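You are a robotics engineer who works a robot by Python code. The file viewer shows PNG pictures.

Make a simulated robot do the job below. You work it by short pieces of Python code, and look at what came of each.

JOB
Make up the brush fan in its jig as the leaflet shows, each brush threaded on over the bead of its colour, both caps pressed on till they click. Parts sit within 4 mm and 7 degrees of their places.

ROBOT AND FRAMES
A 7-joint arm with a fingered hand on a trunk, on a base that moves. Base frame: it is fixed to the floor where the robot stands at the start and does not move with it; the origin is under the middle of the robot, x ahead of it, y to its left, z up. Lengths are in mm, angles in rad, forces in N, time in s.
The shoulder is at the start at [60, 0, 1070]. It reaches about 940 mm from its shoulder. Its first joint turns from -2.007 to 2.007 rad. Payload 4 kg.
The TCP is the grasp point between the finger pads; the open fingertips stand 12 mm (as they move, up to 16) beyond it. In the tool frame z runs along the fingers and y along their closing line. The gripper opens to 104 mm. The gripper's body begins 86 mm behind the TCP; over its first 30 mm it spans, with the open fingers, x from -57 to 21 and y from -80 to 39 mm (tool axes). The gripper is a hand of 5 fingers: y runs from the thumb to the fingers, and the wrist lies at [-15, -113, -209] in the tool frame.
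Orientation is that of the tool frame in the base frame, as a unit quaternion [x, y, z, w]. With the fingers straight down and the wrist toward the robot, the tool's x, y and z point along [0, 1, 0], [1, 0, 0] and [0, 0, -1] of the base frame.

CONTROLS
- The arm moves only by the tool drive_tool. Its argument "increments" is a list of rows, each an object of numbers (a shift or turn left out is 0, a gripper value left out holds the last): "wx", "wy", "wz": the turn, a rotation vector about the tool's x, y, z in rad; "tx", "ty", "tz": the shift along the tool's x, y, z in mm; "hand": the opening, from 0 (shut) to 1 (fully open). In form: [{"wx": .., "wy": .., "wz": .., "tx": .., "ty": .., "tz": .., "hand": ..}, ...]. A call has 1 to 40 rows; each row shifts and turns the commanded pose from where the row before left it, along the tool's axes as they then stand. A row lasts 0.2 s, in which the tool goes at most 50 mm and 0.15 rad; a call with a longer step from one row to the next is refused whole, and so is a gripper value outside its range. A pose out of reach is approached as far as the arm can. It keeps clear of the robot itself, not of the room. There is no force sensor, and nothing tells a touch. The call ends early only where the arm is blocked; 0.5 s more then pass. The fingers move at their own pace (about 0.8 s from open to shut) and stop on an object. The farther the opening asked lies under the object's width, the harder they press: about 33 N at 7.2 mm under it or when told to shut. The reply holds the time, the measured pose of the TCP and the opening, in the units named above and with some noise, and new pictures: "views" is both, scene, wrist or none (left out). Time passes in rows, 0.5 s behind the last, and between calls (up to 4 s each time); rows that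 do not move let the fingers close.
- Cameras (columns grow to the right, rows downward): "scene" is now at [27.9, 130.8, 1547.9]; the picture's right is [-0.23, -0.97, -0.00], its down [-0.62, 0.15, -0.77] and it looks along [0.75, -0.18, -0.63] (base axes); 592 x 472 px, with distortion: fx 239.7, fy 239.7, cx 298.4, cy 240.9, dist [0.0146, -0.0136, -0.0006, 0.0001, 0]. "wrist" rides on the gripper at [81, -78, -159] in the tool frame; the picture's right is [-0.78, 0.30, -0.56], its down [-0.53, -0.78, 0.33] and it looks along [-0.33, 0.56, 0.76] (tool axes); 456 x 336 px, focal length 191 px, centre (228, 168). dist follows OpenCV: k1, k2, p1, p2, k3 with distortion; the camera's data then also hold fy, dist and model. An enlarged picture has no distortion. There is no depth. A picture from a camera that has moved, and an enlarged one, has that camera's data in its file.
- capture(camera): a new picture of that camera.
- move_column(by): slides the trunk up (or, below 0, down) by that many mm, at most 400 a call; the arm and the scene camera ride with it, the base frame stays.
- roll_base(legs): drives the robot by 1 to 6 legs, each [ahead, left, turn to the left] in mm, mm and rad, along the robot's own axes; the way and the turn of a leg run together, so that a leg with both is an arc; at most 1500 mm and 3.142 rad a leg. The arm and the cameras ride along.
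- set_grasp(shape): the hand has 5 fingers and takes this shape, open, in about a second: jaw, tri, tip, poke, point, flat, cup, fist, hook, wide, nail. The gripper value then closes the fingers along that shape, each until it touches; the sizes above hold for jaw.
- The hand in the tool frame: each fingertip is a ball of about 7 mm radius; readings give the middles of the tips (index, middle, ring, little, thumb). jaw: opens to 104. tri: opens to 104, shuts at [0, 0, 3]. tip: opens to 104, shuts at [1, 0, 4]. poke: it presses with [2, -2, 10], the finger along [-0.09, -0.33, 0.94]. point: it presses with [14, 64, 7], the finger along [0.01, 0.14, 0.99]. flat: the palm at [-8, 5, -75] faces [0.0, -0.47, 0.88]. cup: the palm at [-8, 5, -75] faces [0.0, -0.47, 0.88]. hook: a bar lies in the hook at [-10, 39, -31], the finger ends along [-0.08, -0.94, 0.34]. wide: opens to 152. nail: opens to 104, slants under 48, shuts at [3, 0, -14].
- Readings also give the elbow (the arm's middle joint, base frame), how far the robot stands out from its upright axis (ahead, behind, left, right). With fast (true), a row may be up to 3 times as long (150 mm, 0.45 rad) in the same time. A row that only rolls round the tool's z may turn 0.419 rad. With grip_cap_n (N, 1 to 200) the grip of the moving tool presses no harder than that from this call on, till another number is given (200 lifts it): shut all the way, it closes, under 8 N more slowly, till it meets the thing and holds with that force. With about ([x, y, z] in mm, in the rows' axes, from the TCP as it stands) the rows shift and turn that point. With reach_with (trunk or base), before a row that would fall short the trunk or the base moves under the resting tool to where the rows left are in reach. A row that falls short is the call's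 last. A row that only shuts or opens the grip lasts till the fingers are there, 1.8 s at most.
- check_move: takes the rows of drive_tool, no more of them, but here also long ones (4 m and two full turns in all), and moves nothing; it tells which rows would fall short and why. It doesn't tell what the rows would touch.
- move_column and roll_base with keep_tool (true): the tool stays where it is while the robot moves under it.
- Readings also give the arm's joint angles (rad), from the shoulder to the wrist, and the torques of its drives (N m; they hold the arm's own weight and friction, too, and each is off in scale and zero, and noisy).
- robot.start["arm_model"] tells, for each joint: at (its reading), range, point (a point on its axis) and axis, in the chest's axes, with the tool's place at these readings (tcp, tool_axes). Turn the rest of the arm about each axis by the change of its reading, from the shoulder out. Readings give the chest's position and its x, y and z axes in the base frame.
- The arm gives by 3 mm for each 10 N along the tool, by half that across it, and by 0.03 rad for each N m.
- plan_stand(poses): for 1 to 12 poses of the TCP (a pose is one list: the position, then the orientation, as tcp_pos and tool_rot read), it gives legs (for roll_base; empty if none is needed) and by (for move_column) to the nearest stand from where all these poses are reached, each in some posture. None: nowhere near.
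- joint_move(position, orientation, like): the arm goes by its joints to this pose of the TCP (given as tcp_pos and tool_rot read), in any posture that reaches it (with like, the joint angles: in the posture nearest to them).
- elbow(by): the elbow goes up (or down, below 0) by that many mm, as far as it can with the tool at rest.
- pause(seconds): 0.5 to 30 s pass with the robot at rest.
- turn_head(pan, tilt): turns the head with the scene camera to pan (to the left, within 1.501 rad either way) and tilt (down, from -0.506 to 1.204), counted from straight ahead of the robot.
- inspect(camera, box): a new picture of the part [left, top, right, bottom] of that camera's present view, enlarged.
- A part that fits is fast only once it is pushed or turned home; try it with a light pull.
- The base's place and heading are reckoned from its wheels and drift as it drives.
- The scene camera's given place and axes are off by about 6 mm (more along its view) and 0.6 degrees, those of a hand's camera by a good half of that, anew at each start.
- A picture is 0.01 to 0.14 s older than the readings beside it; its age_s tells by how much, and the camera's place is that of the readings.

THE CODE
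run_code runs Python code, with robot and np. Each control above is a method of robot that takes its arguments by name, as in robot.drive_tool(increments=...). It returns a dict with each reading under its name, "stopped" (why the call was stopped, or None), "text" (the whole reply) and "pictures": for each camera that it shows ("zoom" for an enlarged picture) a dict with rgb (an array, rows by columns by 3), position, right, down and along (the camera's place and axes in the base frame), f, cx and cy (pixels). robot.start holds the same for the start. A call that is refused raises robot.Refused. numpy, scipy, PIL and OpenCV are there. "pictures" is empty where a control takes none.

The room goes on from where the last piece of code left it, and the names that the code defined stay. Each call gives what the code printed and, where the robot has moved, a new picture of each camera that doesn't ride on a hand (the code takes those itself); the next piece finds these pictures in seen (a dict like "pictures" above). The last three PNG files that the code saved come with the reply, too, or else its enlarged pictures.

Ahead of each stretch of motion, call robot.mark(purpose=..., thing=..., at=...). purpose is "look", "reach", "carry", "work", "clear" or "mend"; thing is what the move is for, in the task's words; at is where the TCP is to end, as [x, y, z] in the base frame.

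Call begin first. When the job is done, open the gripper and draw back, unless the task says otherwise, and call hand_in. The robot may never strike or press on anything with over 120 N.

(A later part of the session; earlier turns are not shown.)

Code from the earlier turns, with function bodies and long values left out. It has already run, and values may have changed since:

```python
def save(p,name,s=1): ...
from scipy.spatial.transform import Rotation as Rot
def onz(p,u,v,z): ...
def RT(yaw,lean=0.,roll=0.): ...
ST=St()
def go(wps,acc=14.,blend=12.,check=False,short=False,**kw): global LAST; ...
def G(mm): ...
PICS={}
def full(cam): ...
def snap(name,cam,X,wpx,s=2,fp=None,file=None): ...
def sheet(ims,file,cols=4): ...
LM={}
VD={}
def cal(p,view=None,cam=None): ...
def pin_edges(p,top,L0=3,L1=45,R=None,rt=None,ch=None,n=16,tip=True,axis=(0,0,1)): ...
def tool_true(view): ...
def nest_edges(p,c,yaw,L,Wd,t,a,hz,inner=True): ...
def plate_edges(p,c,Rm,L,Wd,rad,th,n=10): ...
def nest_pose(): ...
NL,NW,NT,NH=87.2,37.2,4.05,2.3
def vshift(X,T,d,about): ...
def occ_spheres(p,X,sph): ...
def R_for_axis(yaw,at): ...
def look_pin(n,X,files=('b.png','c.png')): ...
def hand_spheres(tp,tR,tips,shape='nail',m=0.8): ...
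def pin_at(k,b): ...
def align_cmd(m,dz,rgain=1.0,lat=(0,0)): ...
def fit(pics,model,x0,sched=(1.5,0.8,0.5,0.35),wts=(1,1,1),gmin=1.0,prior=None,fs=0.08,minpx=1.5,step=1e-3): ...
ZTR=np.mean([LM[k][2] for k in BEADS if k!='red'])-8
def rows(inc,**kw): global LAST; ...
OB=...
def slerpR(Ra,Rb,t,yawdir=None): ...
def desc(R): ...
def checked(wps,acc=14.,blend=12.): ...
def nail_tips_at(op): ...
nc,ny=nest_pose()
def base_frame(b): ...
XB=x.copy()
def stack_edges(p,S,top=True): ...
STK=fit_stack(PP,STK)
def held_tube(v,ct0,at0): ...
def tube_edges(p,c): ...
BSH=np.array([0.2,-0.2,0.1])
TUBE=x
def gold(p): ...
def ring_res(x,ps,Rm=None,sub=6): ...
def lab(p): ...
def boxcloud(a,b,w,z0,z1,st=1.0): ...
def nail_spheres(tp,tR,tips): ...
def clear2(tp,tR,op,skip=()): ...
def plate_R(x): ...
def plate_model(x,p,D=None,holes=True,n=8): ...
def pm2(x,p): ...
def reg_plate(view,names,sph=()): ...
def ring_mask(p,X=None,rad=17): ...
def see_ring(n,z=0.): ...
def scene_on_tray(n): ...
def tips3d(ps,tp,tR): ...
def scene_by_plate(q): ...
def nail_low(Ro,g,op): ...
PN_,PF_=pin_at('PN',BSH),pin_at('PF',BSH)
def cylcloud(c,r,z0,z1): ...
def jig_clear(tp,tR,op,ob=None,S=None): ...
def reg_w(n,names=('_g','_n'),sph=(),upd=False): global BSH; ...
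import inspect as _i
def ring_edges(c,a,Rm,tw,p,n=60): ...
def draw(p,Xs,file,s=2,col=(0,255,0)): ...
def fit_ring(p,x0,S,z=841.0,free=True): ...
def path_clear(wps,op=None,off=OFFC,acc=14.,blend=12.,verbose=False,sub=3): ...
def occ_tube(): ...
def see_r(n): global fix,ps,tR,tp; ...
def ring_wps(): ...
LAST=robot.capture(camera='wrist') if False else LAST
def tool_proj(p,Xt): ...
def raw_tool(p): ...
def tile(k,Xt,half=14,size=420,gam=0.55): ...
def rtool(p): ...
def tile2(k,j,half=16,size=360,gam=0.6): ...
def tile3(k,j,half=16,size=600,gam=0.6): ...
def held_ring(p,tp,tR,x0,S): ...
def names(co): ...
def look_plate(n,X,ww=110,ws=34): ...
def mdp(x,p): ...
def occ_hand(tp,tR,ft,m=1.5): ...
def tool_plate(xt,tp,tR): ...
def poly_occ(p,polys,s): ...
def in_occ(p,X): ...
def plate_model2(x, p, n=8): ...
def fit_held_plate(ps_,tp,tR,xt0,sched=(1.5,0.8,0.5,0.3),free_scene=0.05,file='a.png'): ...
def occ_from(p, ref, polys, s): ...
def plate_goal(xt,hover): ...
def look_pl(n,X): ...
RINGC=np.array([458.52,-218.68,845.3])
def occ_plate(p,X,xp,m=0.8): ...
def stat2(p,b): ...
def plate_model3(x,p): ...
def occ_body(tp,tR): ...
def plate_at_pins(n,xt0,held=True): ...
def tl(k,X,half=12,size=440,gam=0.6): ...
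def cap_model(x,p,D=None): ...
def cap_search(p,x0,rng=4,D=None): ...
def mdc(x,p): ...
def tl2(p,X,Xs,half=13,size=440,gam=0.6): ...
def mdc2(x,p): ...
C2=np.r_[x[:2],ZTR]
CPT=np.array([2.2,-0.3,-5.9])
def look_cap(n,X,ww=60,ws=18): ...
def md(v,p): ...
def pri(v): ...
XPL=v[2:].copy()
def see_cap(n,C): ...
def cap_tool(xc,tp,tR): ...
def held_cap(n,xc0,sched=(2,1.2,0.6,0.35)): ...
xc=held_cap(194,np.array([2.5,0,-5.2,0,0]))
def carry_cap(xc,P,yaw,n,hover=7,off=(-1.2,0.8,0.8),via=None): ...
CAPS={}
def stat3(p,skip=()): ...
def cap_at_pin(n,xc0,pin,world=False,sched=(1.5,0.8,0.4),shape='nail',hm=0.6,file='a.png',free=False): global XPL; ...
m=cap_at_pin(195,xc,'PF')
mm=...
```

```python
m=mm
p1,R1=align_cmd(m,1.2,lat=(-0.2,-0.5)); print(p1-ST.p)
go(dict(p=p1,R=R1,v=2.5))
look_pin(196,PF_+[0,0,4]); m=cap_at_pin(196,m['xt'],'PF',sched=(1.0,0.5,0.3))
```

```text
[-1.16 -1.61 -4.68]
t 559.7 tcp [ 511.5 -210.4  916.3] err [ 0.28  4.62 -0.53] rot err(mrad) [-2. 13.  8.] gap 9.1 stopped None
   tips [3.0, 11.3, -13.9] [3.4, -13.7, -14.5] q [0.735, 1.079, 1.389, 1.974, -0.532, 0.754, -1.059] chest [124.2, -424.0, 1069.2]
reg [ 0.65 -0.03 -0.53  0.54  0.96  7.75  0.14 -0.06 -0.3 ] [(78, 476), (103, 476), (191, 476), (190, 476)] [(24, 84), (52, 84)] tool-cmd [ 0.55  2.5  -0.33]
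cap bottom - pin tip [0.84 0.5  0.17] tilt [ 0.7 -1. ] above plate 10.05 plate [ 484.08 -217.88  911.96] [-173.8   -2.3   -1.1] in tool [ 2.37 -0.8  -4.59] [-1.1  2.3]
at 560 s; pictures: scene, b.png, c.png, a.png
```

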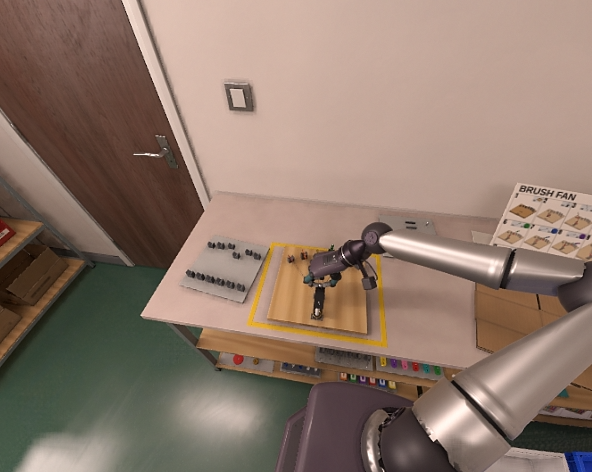

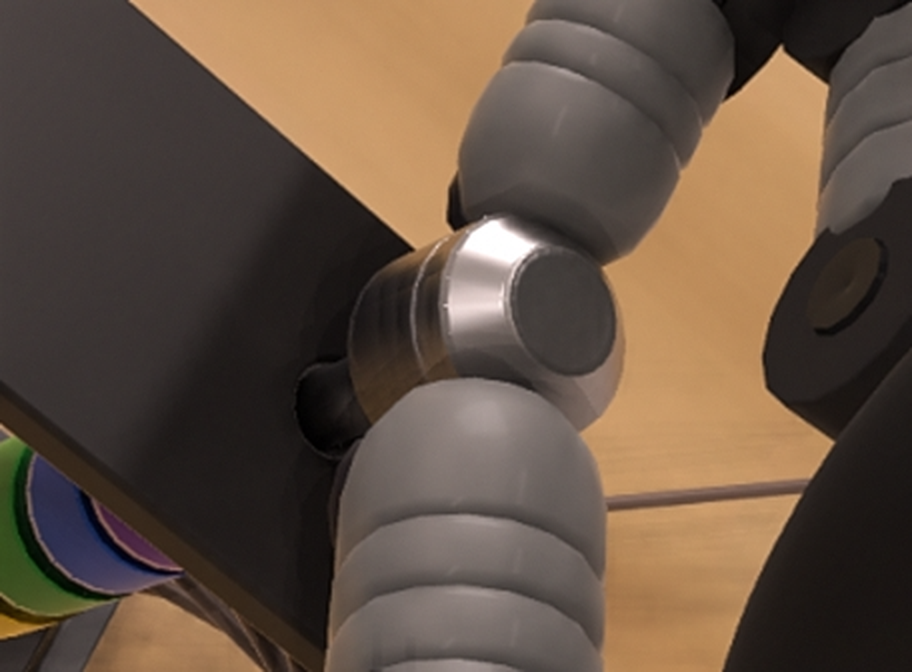

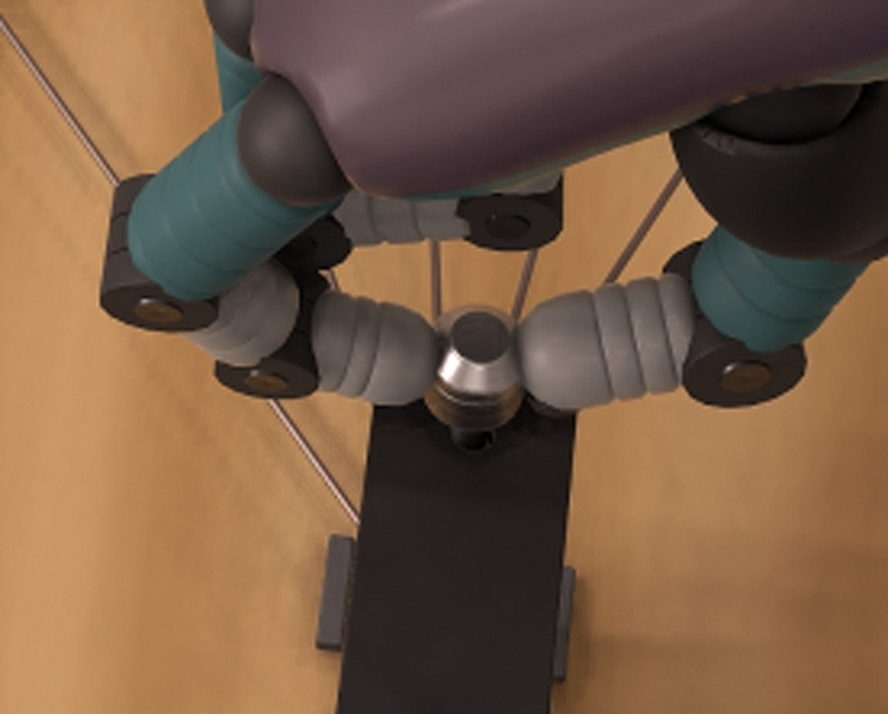

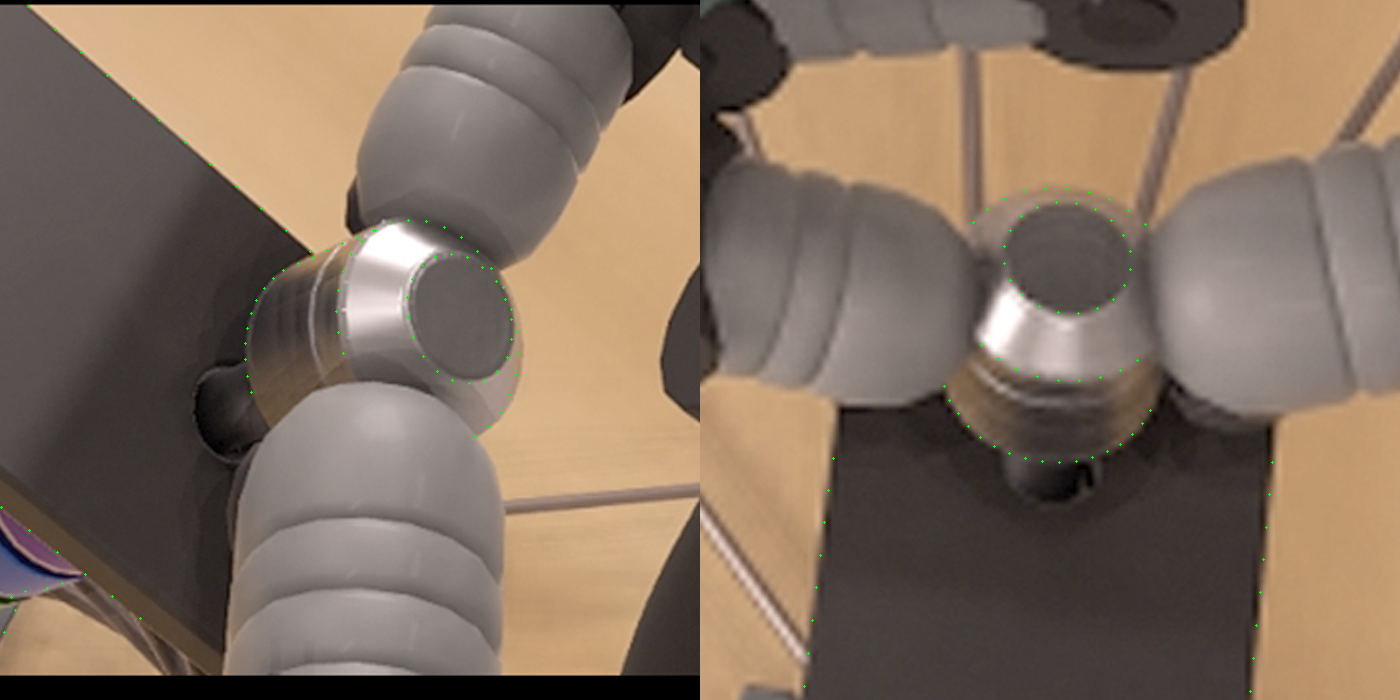

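```python
xc=np.array([2.83,-1.3,-5.65,-0.016,0.056])
go([dict(p=ST.p+[-0.7,-0.6,-1.5],v=1.5),dict(p=ST.p+[-0.8,-0.8,-7.5],v=2.)],blend=0.3)
look_pin(197,PF_+[0,0,0]); m=cap_at_pin(197,xc,'PF',sched=(0.8,0.5,0.3)); print(LAST['joint torques'])
```

```text
t 561.1 tcp [ 510.4 -213.6  908. ] err [-0.02  2.22 -1.33] rot err(mrad) [-2. 13.  8.] gap 9.2 stopped None
   tips [3.0, 11.3, -13.9] [3.4, -13.7, -14.5] q [0.737, 1.087, 1.374, 1.983, -0.541, 0.742, -1.066] chest [124.3, -424.0, 1069.2]
reg [ 0.42 -1.    0.5   5.83  0.9  11.6  -0.19 -0.39  0.19] [(90, 476), (101, 476), (199, 476), (157, 476)] [(55, 84), (42, 84)] tool-cmd [ 0.44  2.17 -0.86]
cap bottom - pin tip [-0.54 -1.54 -5.99] tilt [ 0.2 -0.4] above plate 3.01 plate [ 483.98 -218.53  912.62] [-174.3   -1.8   -0.2] in tool [ 3.02 -1.51 -6.5 ] [-0.8  2.6]
[0.34, -9.27, 7.72, -1.78, 0.58, 0.01, 0.05]
at 561 s; pictures: scene, b.png, c.png, a.png
```

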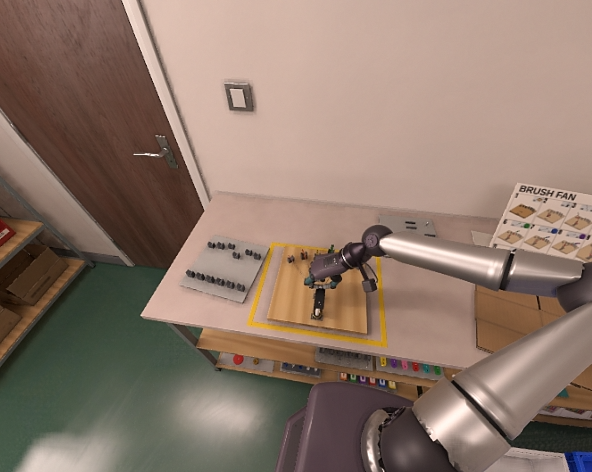

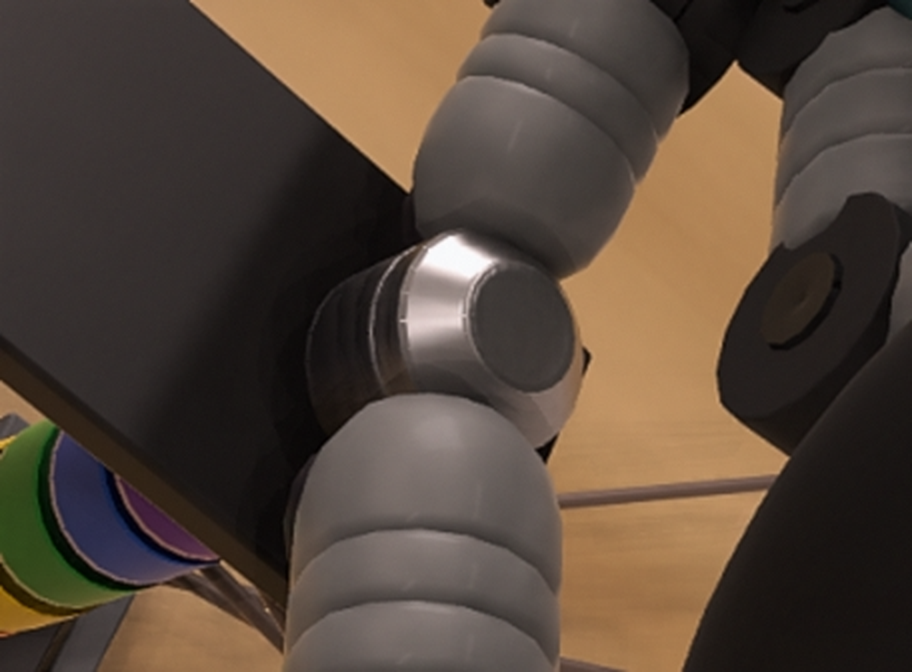

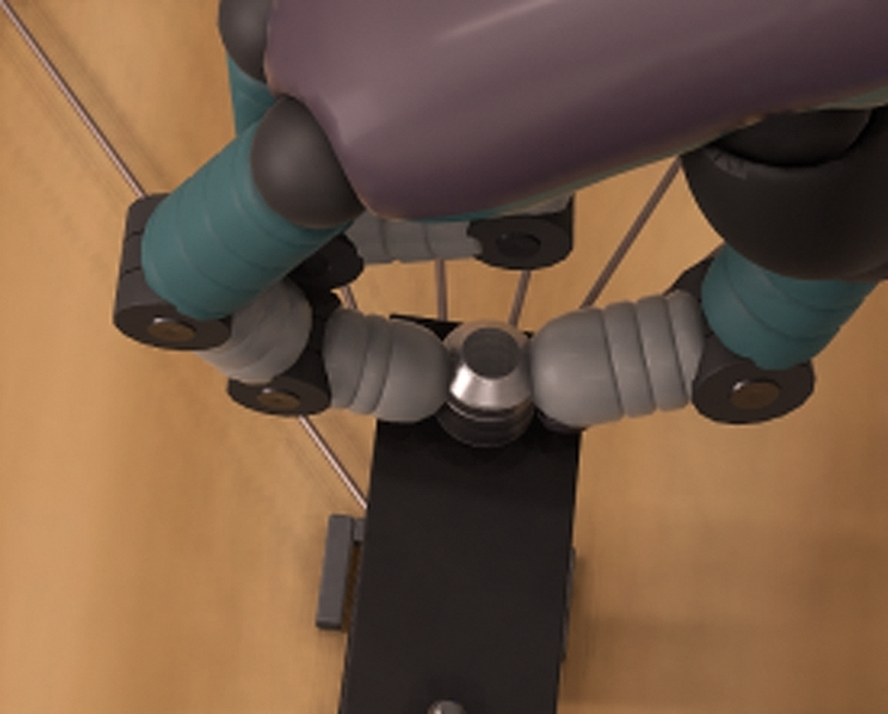

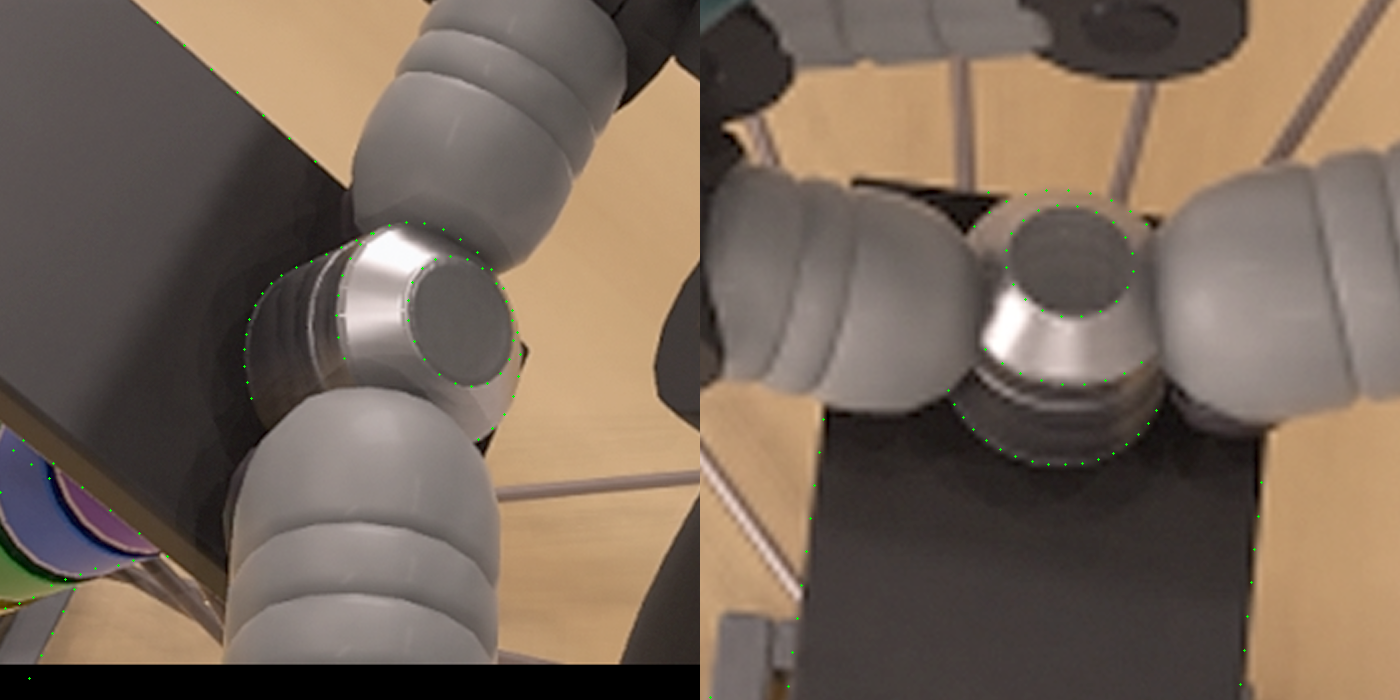

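```python
go(dict(p=ST.p+[0.3,0.9,-2.5],v=1.3))
look_pin(198,PF_+[0,0,-1]); m8=cap_at_pin(198,m['xt'],'PF',sched=(0.8,0.5,0.3),file='a.png'); print(LAST['joint torques'])
```

```text
t 561.8 tcp [ 510.1 -212.   908.2] err [-0.62  2.92  1.37] rot err(mrad) [-2. 13.  8.] gap 9.7 stopped None
   tips [3.0, 11.3, -13.9] [3.3, -14.4, -16.2] q [0.731, 1.089, 1.368, 1.981, -0.543, 0.737, -1.065] chest [124.1, -424.2, 1069.3]
reg [-1.09  0.17  1.31  2.52  0.09  7.68 -0.3  -0.41  0.13] [(85, 476), (109, 476), (202, 476), (174, 476)] [(38, 84), (55, 84)] tool-cmd [0.11 2.39 0.53]
cap bottom - pin tip [-0.38 -0.34 -6.6 ] tilt [0.5 0.2] above plate 2.47 plate [ 484.12 -217.96  912.58] [-174.2   -1.9    0.2] in tool [ 2.82 -1.41 -7.  ] [-1.1  3.4]
[-0.85, -8.73, 6.28, -1.56, 0.3, -0.04, 0.08]
at 562 s; pictures: scene, b.png, c.png, a.png
```

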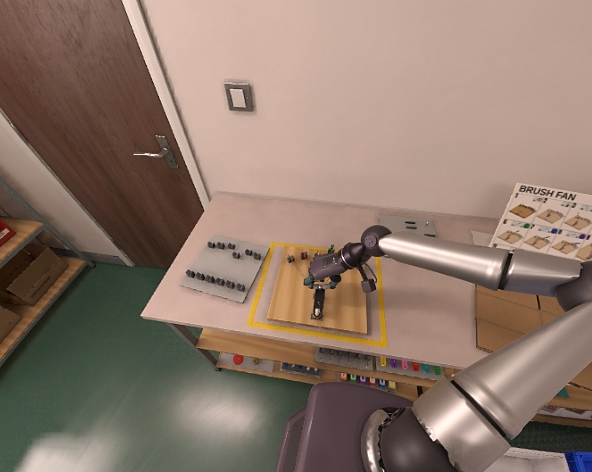

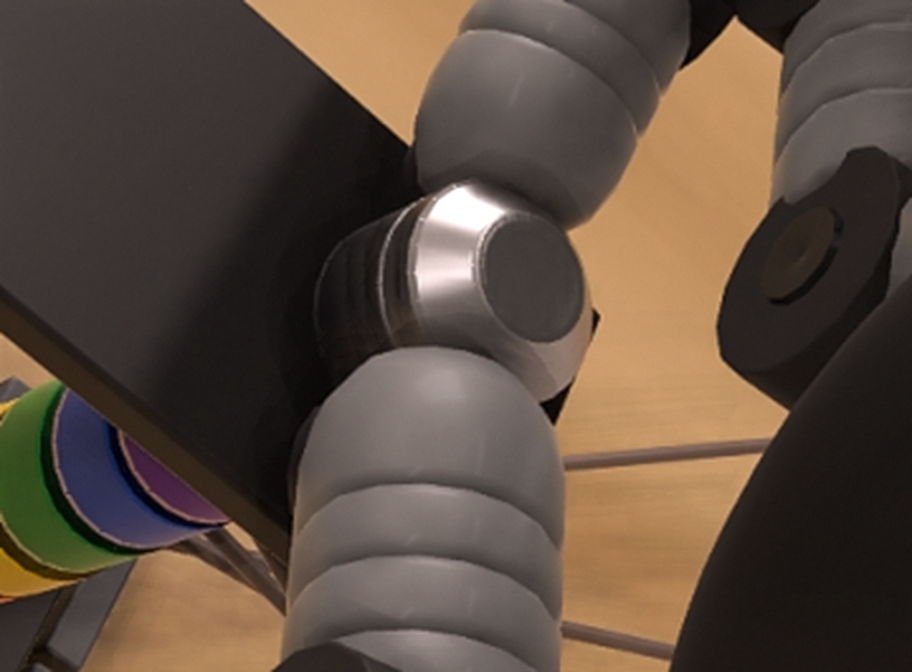

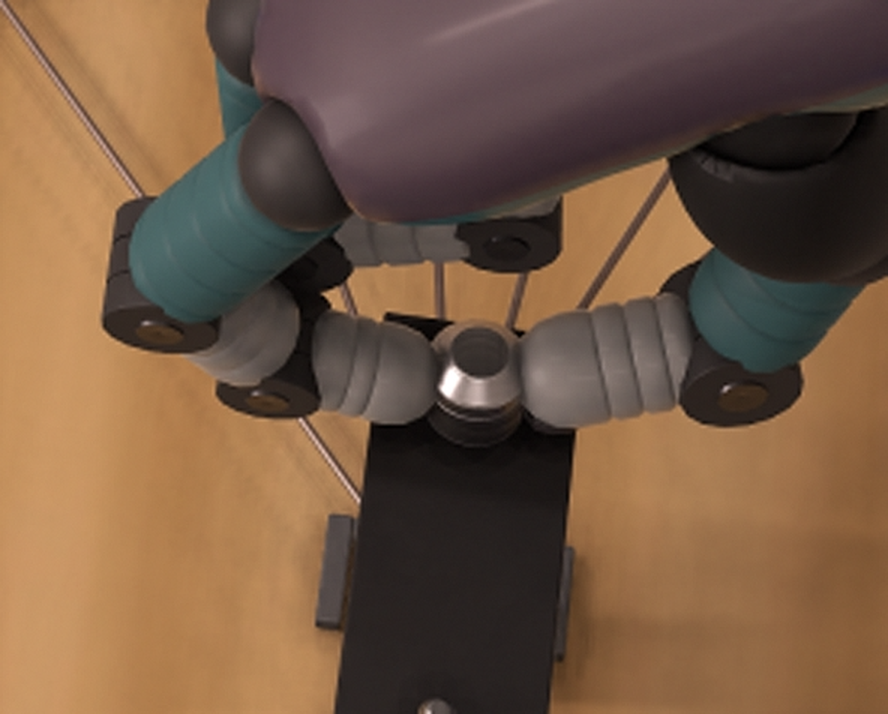

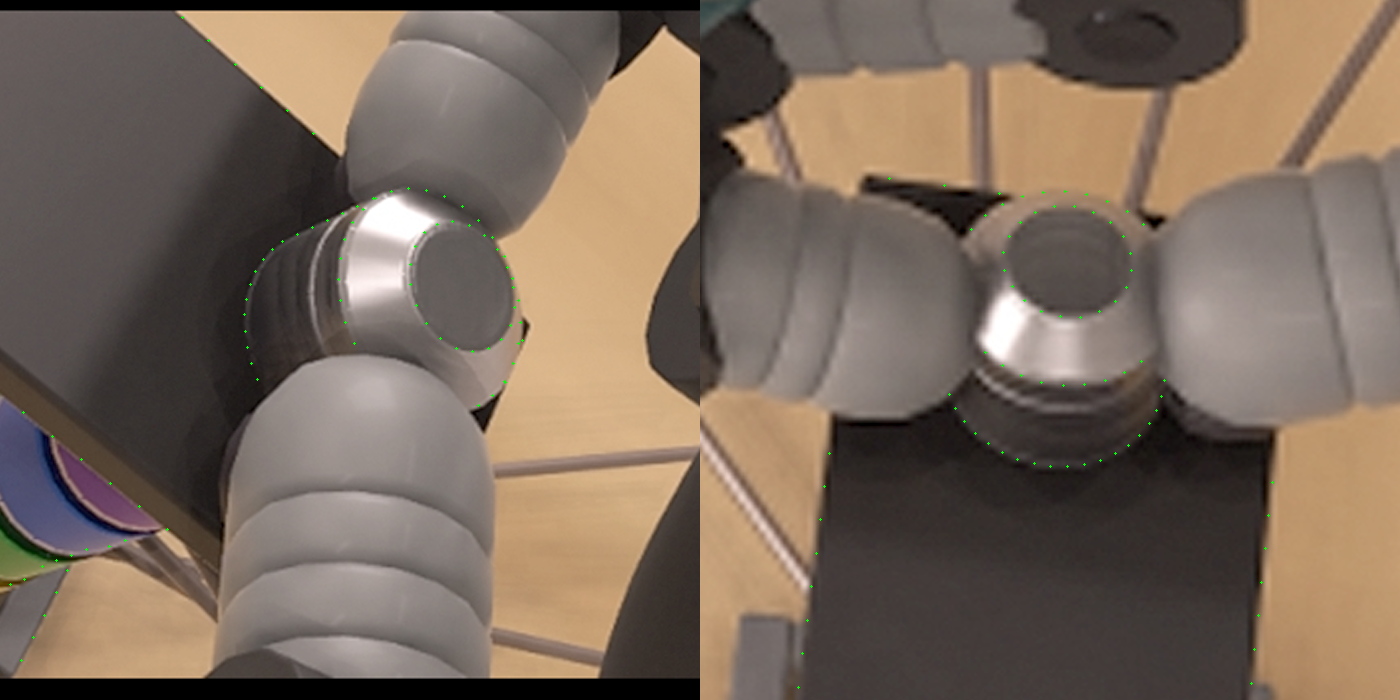

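```python
robot.mark(purpose='clear',thing='first cap',at=[round(float(v),1) for v in ST.p+[0,0,2]])
rows([dict(hand=G(16),tz=-0.8),dict(hand=G(24),tz=-0.8),dict()])
look_pin(199,PF_+[0,0,-1]); m9=cap_at_pin(199,m8['x'],'PF',world=True,sched=(0.8,0.5,0.3))
fs=full('scene'); qs=cal(fs,None,'scene')
def onz_(p,u,z): return onz(p,*u,z) if len(_i.signature(onz).parameters)==4 else onz(p,u,z)
print('leaflet foot',onz_(qs,(479,269),820),onz_(qs,(472,233),820),[onz_(qs,(517,184),z).round() for z in (950,1000,1050,1100)])
o=np.array(qs['position']); print(o)
```

```text
t 563.8 tcp [ 509.9 -211.9  908.5] err [-0.81  3.12  0.07] rot err(mrad) [-2. 13.  8.] gap 25.1 stopped None
   tips [2.2, 19.0, -14.2] [2.2, -19.7, -16.4] q [0.731, 1.087, 1.37, 1.983, -0.543, 0.737, -1.065] chest [124.2, -424.0, 1069.2]
[[2.2, 19.0, -14.2], [-8.2, -4.7, -47.5], [-25.0, -6.7, -56.1], [-35.8, -8.0, -61.6], [2.2, -19.7, -16.4]]
reg [-0.99 -0.    1.18  3.92  1.14  4.31 -0.23 -0.33  0.01] [(110, 476), (148, 476), (206, 476), (193, 476)] [(68, 84), (73, 84)] tool-cmd [-0.12  2.67 -0.6 ]
cap bottom - pin tip [-0.41 -0.24 -6.14] tilt [0.5 0.1] above plate 3.06 plate [ 484.03 -217.9   912.55] [-174.    -2.1    0.4] in tool [ 2.64 -1.55 -6.99] [-1.2  3.2]
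leaflet foot [ 787.39 -746.01  820.  ] [ 973.04 -755.95  820.  ] [array([1168., -896.,  950.]), array([1082., -841., 1000.]), array([ 996., -787., 1050.]), array([ 909., -732., 1100.])]
[ 143.44 -248.64 1543.39]
at 564 s; pictures: scene, b.png, c.png, a.png
```

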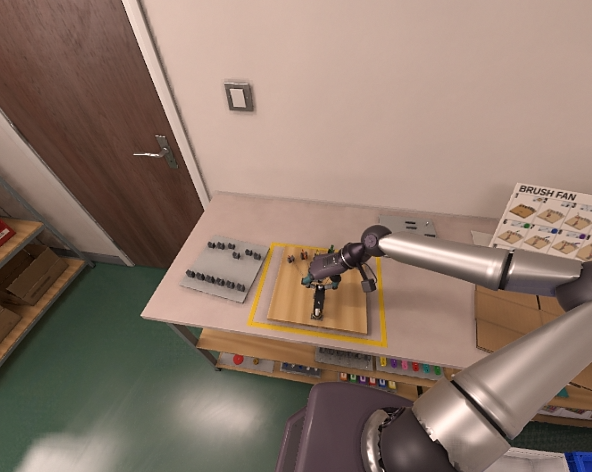

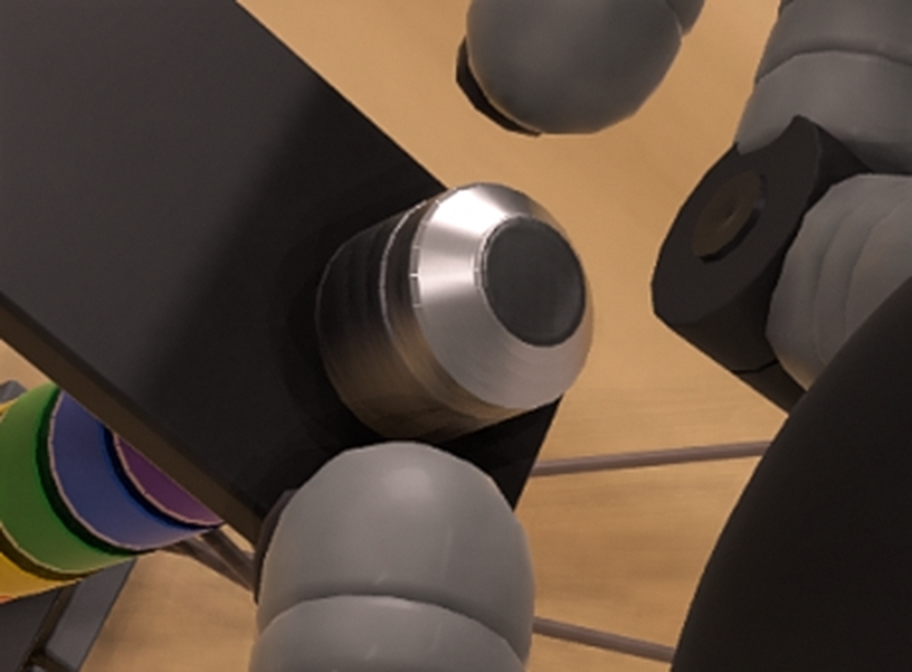

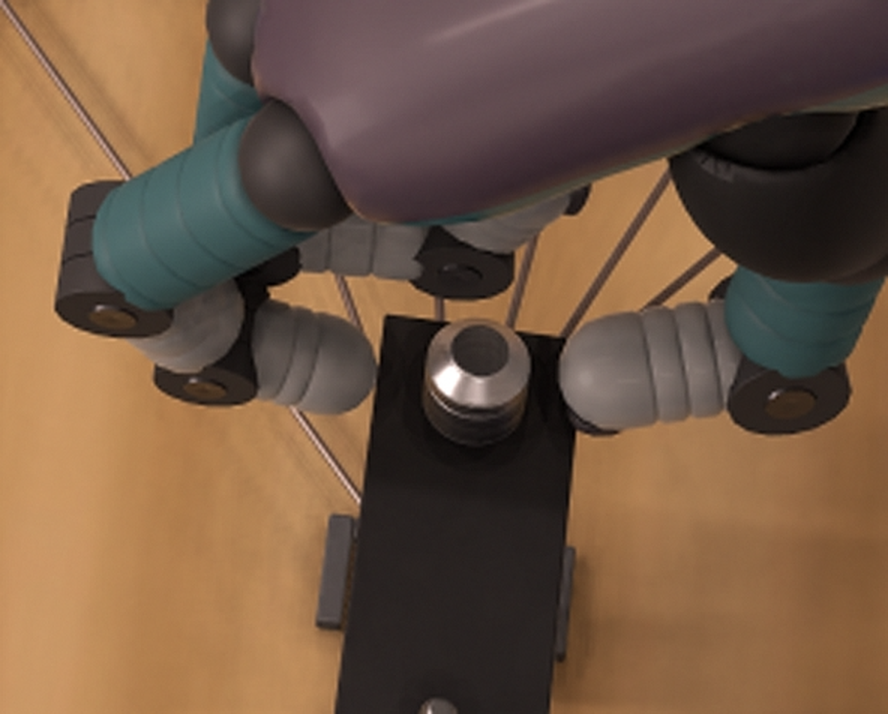

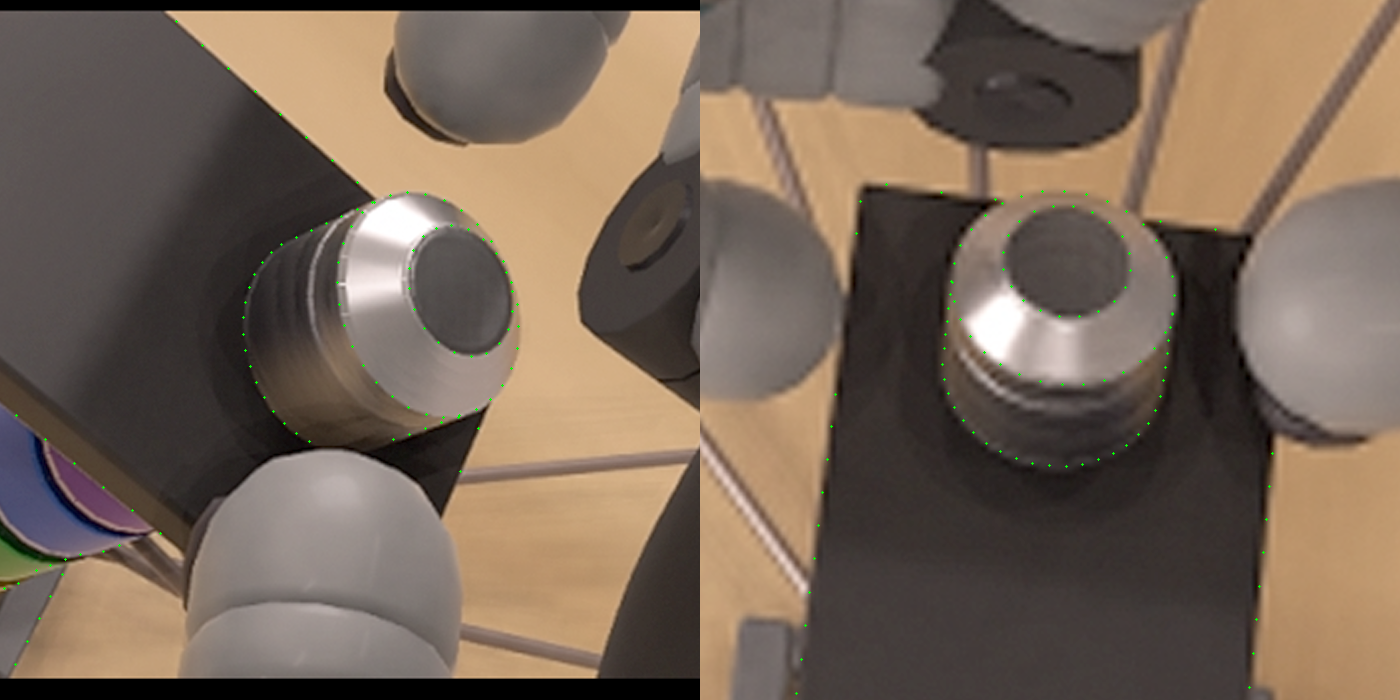

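```python
CAPS['PF']=m9['x'].copy(); del OB['cap1']
Rn=RT(54,0,-1); gp=C2-Rn@CPT; OFT=np.array([0.5,5.8,-4.]); R0=ST.R.copy(); p0=ST.p.copy(); pt=gp-OFT+[0,0,24]; mid=(p0+pt)/2; print(clear2(gp,Rn,24,skip=('cap2',)))
wps=[dict(p=p0+[0,0,28],v=14),dict(p=np.r_[(p0*0.9+pt*0.1)[:2],955],R=slerpR(R0,Rn,0.1),v=35),dict(p=np.r_[mid[:2],955],R=slerpR(R0,Rn,0.6)),dict(p=pt+[-20,20,35],R=Rn,hand=G(27)),dict(p=pt,v=14)]
if checked(wps):
    robot.mark(purpose='reach',thing='second cap',at=[round(float(v),1) for v in gp])
    go(wps); fw,fs=look_cap(200,C2+[0,0,12],80,26); snap('s200_n','scene',nc+[0,0,45],60,fp=fs); tp,tR,tips=see_cap(200,C2)
```

```text
('rails3', 5.2, -0.4)
19 rows: every row is in reach
t 568.0 tcp [ 857.8 -584.3  847.2] err [ 2.84  6.06 -4.19] rot err(mrad) [ 7. 12.  6.] gap 26.7 stopped None
   tips [1.7, 20.2, -13.7] [2.9, -20.8, -15.8] q [0.667, 1.471, 1.133, 0.557, -0.504, 1.183, -1.272] chest [123.9, -425.3, 1069.1]
w200_g [-0.01  0.14] [(78, 84)]
s200_g [ 0.12 -0.29] [(63, 84)]
tip [ 867.21 -567.31  862.01    6.81] in tool [  1.88  20.74 -13.58] [(25, 28), (24, 28)]
tip [ 842.93 -600.54  863.1     7.82] in tool [  2.26 -20.39 -15.4 ] [(24, 25), (24, 26)]
cap in tool [ 3.23 -1.1  18.78] tool-cmd [ 1.71  5.39 -3.35] balls - cap bottom (tool axes) [array([ -1.36,  21.84, -32.36]), array([ -0.97, -19.29, -34.18])] read [[  1.7  20.2 -13.7]
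 [  2.9 -20.8 -15.8]]
at 568 s; pictures: scene, b.png, c.png, a.png
```

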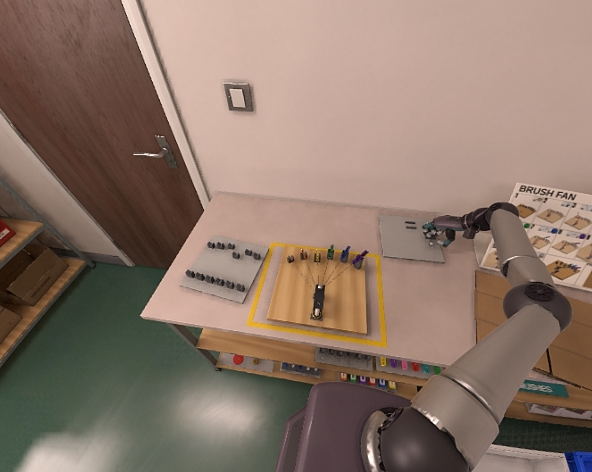

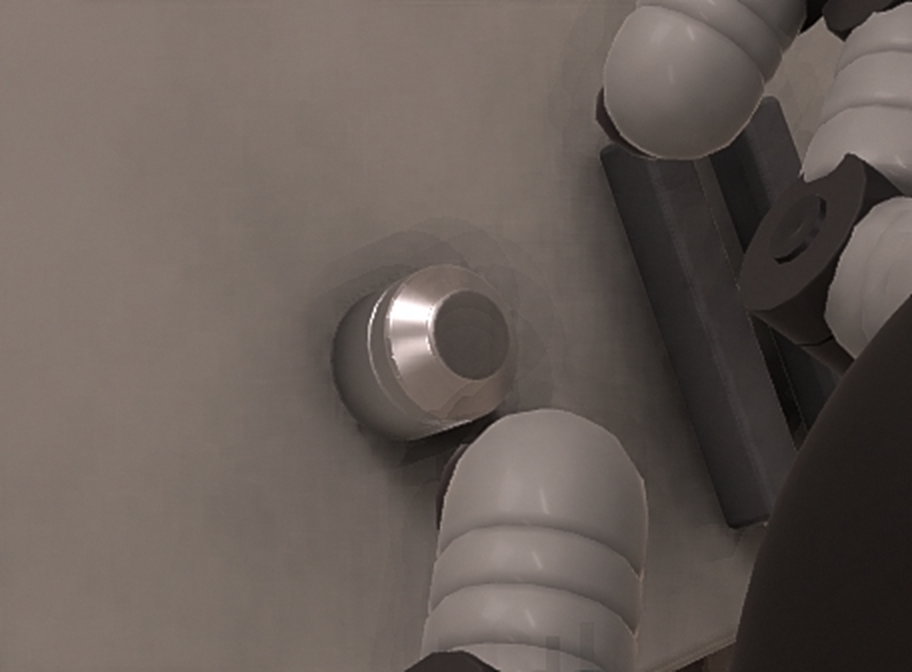

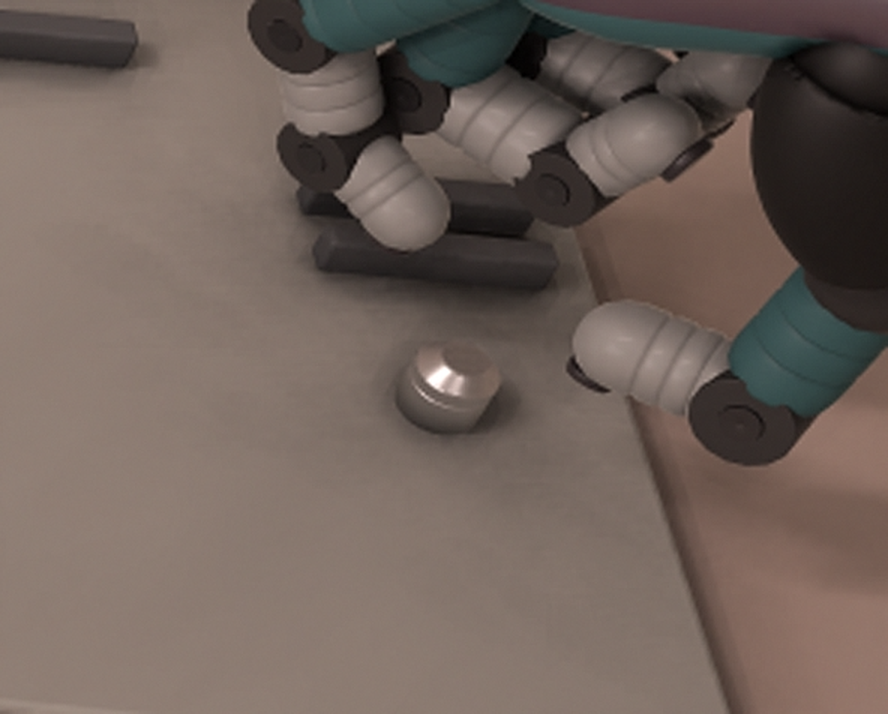

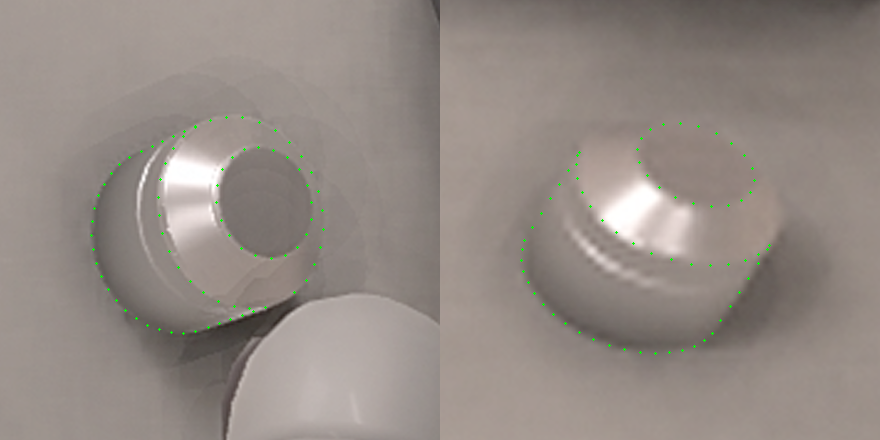

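```python
q=cal(PICS['w200_g'],'w200'); rc=[onz_(q,np.array(u)/2,z) for u,z in (((601,154),ZTR),((650,160),ZTR+8),((727,524),ZTR))]; print(np.round(rc,1))
dw=tR@np.array([1.4,-1.7,0])+[0,0,-24.0]
Sx=nail_spheres(tp+dw,tR,nail_tips_at(23)); Cc=np.array([s_[0] for s_ in Sx]); rr=np.array([s_[1] for s_ in Sx])
Pr=np.array([rc[0]*(1-t)+rc[2]*t+[dx,0,z] for t in np.linspace(0,1,20) for z in (0,4,8) for dx in (0,4,8)]); cl=(np.linalg.norm(Pr[:,None]-Cc[None],axis=2)-rr).min(); print('rail clearance',cl,clear2(tp+dw,tR,23,skip=('cap2',)))
if cl>2:
    go([dict(p=ST.p+dw+[0,0,8],hand=G(23),v=9.),dict(p=ST.p+dw,v=4.)],blend=2)
    fw,fs=look_cap(201,C2+[0,0,7],60,20); tp,tR,tips=see_cap(201,C2)
```

```text
[[ 882.5 -565.9  829.3]
 [ 882.1 -568.7  837.3]
 [ 887.3 -604.3  829.3]]
rail clearance 5.677448266620431 ('rails3', 5.8, 0.3)
t 569.2 tcp [ 854.8 -584.2  823.7] err [ 1.96  6.73 -3.68] rot err(mrad) [ 5. 10.  6.] gap 22.9 stopped None
   tips [2.1, 18.2, -12.5] [1.7, -19.4, -15.6] q [0.67, 1.504, 1.122, 0.564, -0.504, 1.152, -1.295] chest [124.0, -425.3, 1069.1]
w201_g [-0.18  0.96] [(68, 84)]
s201_g [ 0.08 -0.29] [(59, 84)]
tip [ 864.29 -569.09  837.73    6.8 ] in tool [  1.87  19.57 -13.2 ] [(24, 28), (26, 28)]
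tip [ 842.27 -600.51  838.26    7.75] in tool [  1.45 -18.78 -14.37] [(25, 25), (22, 25)]
cap in tool [ 2.16  1.32 -5.06] tool-cmd [ 1.62  5.09 -3.18] balls - cap bottom (tool axes) [array([-0.29, 18.25, -8.14]), array([ -0.71, -20.1 ,  -9.32])] read [[  2.1  18.2 -12.5]
 [  1.7 -19.4 -15.6]]
at 569 s; pictures: scene, b.png, c.png, a.png
```

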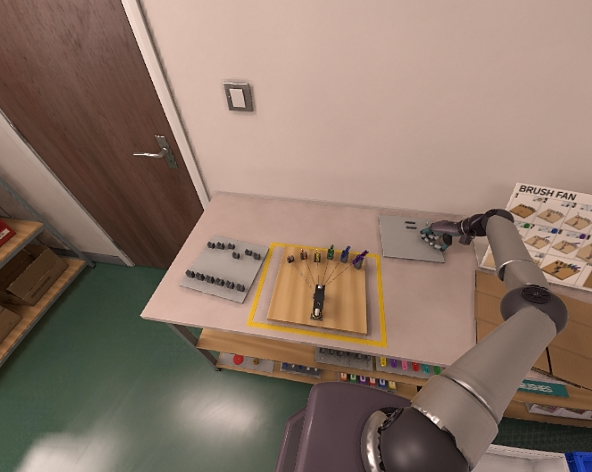

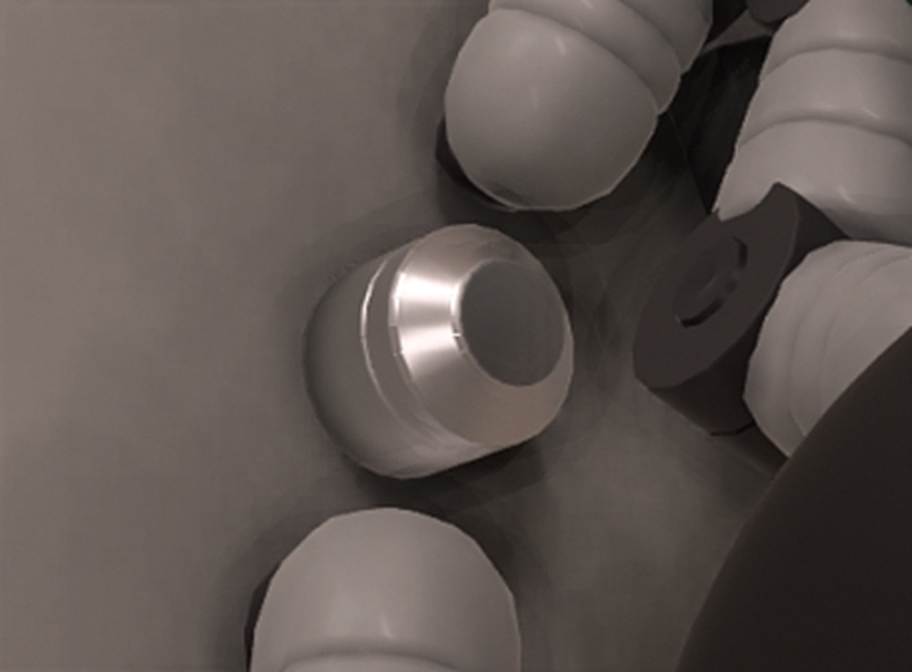

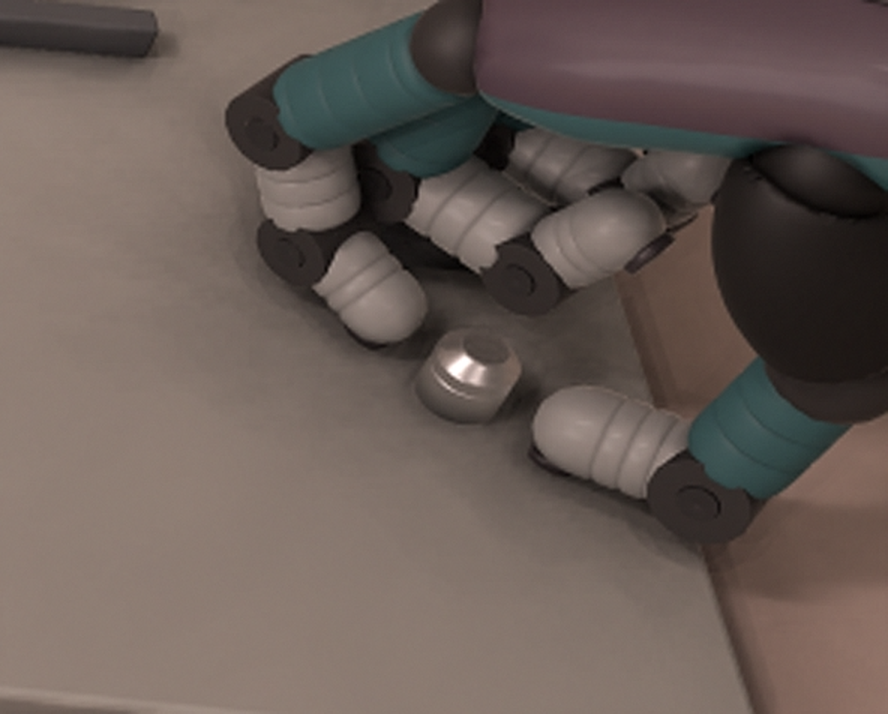

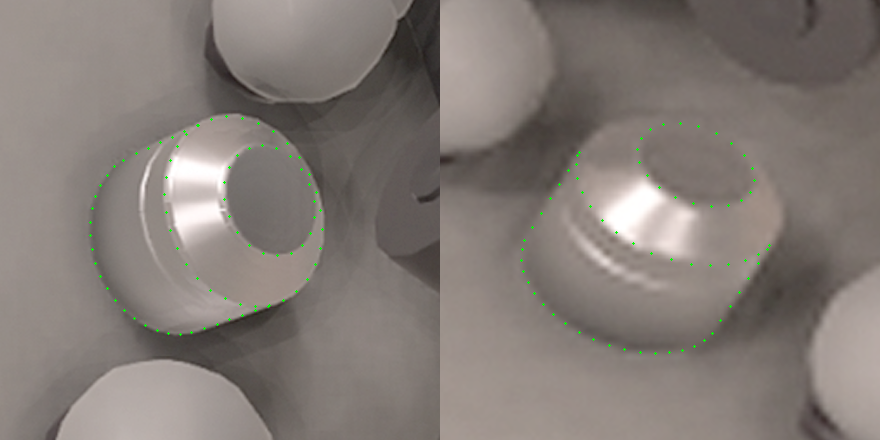

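```python
rows([dict(tx=0.5,ty=0.8,tz=-0.9),dict(hand=0.0)],grip_cap_n=5)
robot.mark(purpose='carry',thing='second cap',at=[round(float(v),1) for v in PN_+[2,0,-12]])
go(dict(p=ST.p+[0,0,13],v=6.))
fw,fs=look_cap(202,C2+[0,0,19],60,20)
xc=held_cap(202,np.array([2.8,-0.8,-5.6,0,0.03]))
```

```text
t 571.8 tcp [ 854.7 -584.1  824.1] err [ 1.81  5.9  -4.19] rot err(mrad) [ 5. 10.  6.] gap 9.4 stopped None
   tips [4.0, 10.6, -13.5] [2.7, -14.1, -15.7] q [0.681, 1.515, 1.173, 0.576, -0.56, 1.154, -1.276] chest [123.9, -425.3, 1069.4]
[[4.0, 10.6, -13.5], [-8.0, -3.2, -56.6], [-25.3, -5.7, -64.1], [-36.3, -6.2, -69.4], [2.7, -14.1, -15.7]]
t 572.9 tcp [ 854.6 -583.5  836.9] err [ 1.71  6.5  -4.39] rot err(mrad) [ 5. 10.  6.] gap 9.4 stopped None
   tips [4.0, 10.6, -13.5] [2.7, -14.1, -15.7] q [0.686, 1.494, 1.173, 0.586, -0.557, 1.162, -1.262] chest [123.9, -425.3, 1069.4]
cap in tool [ 3.28 -1.54 -6.14] tilt [-1.4  2.4] scene shift [-1.08  0.13] [(52, 84), (44, 84)]
at 573 s; pictures: scene, b.png, c.png, a.png
```

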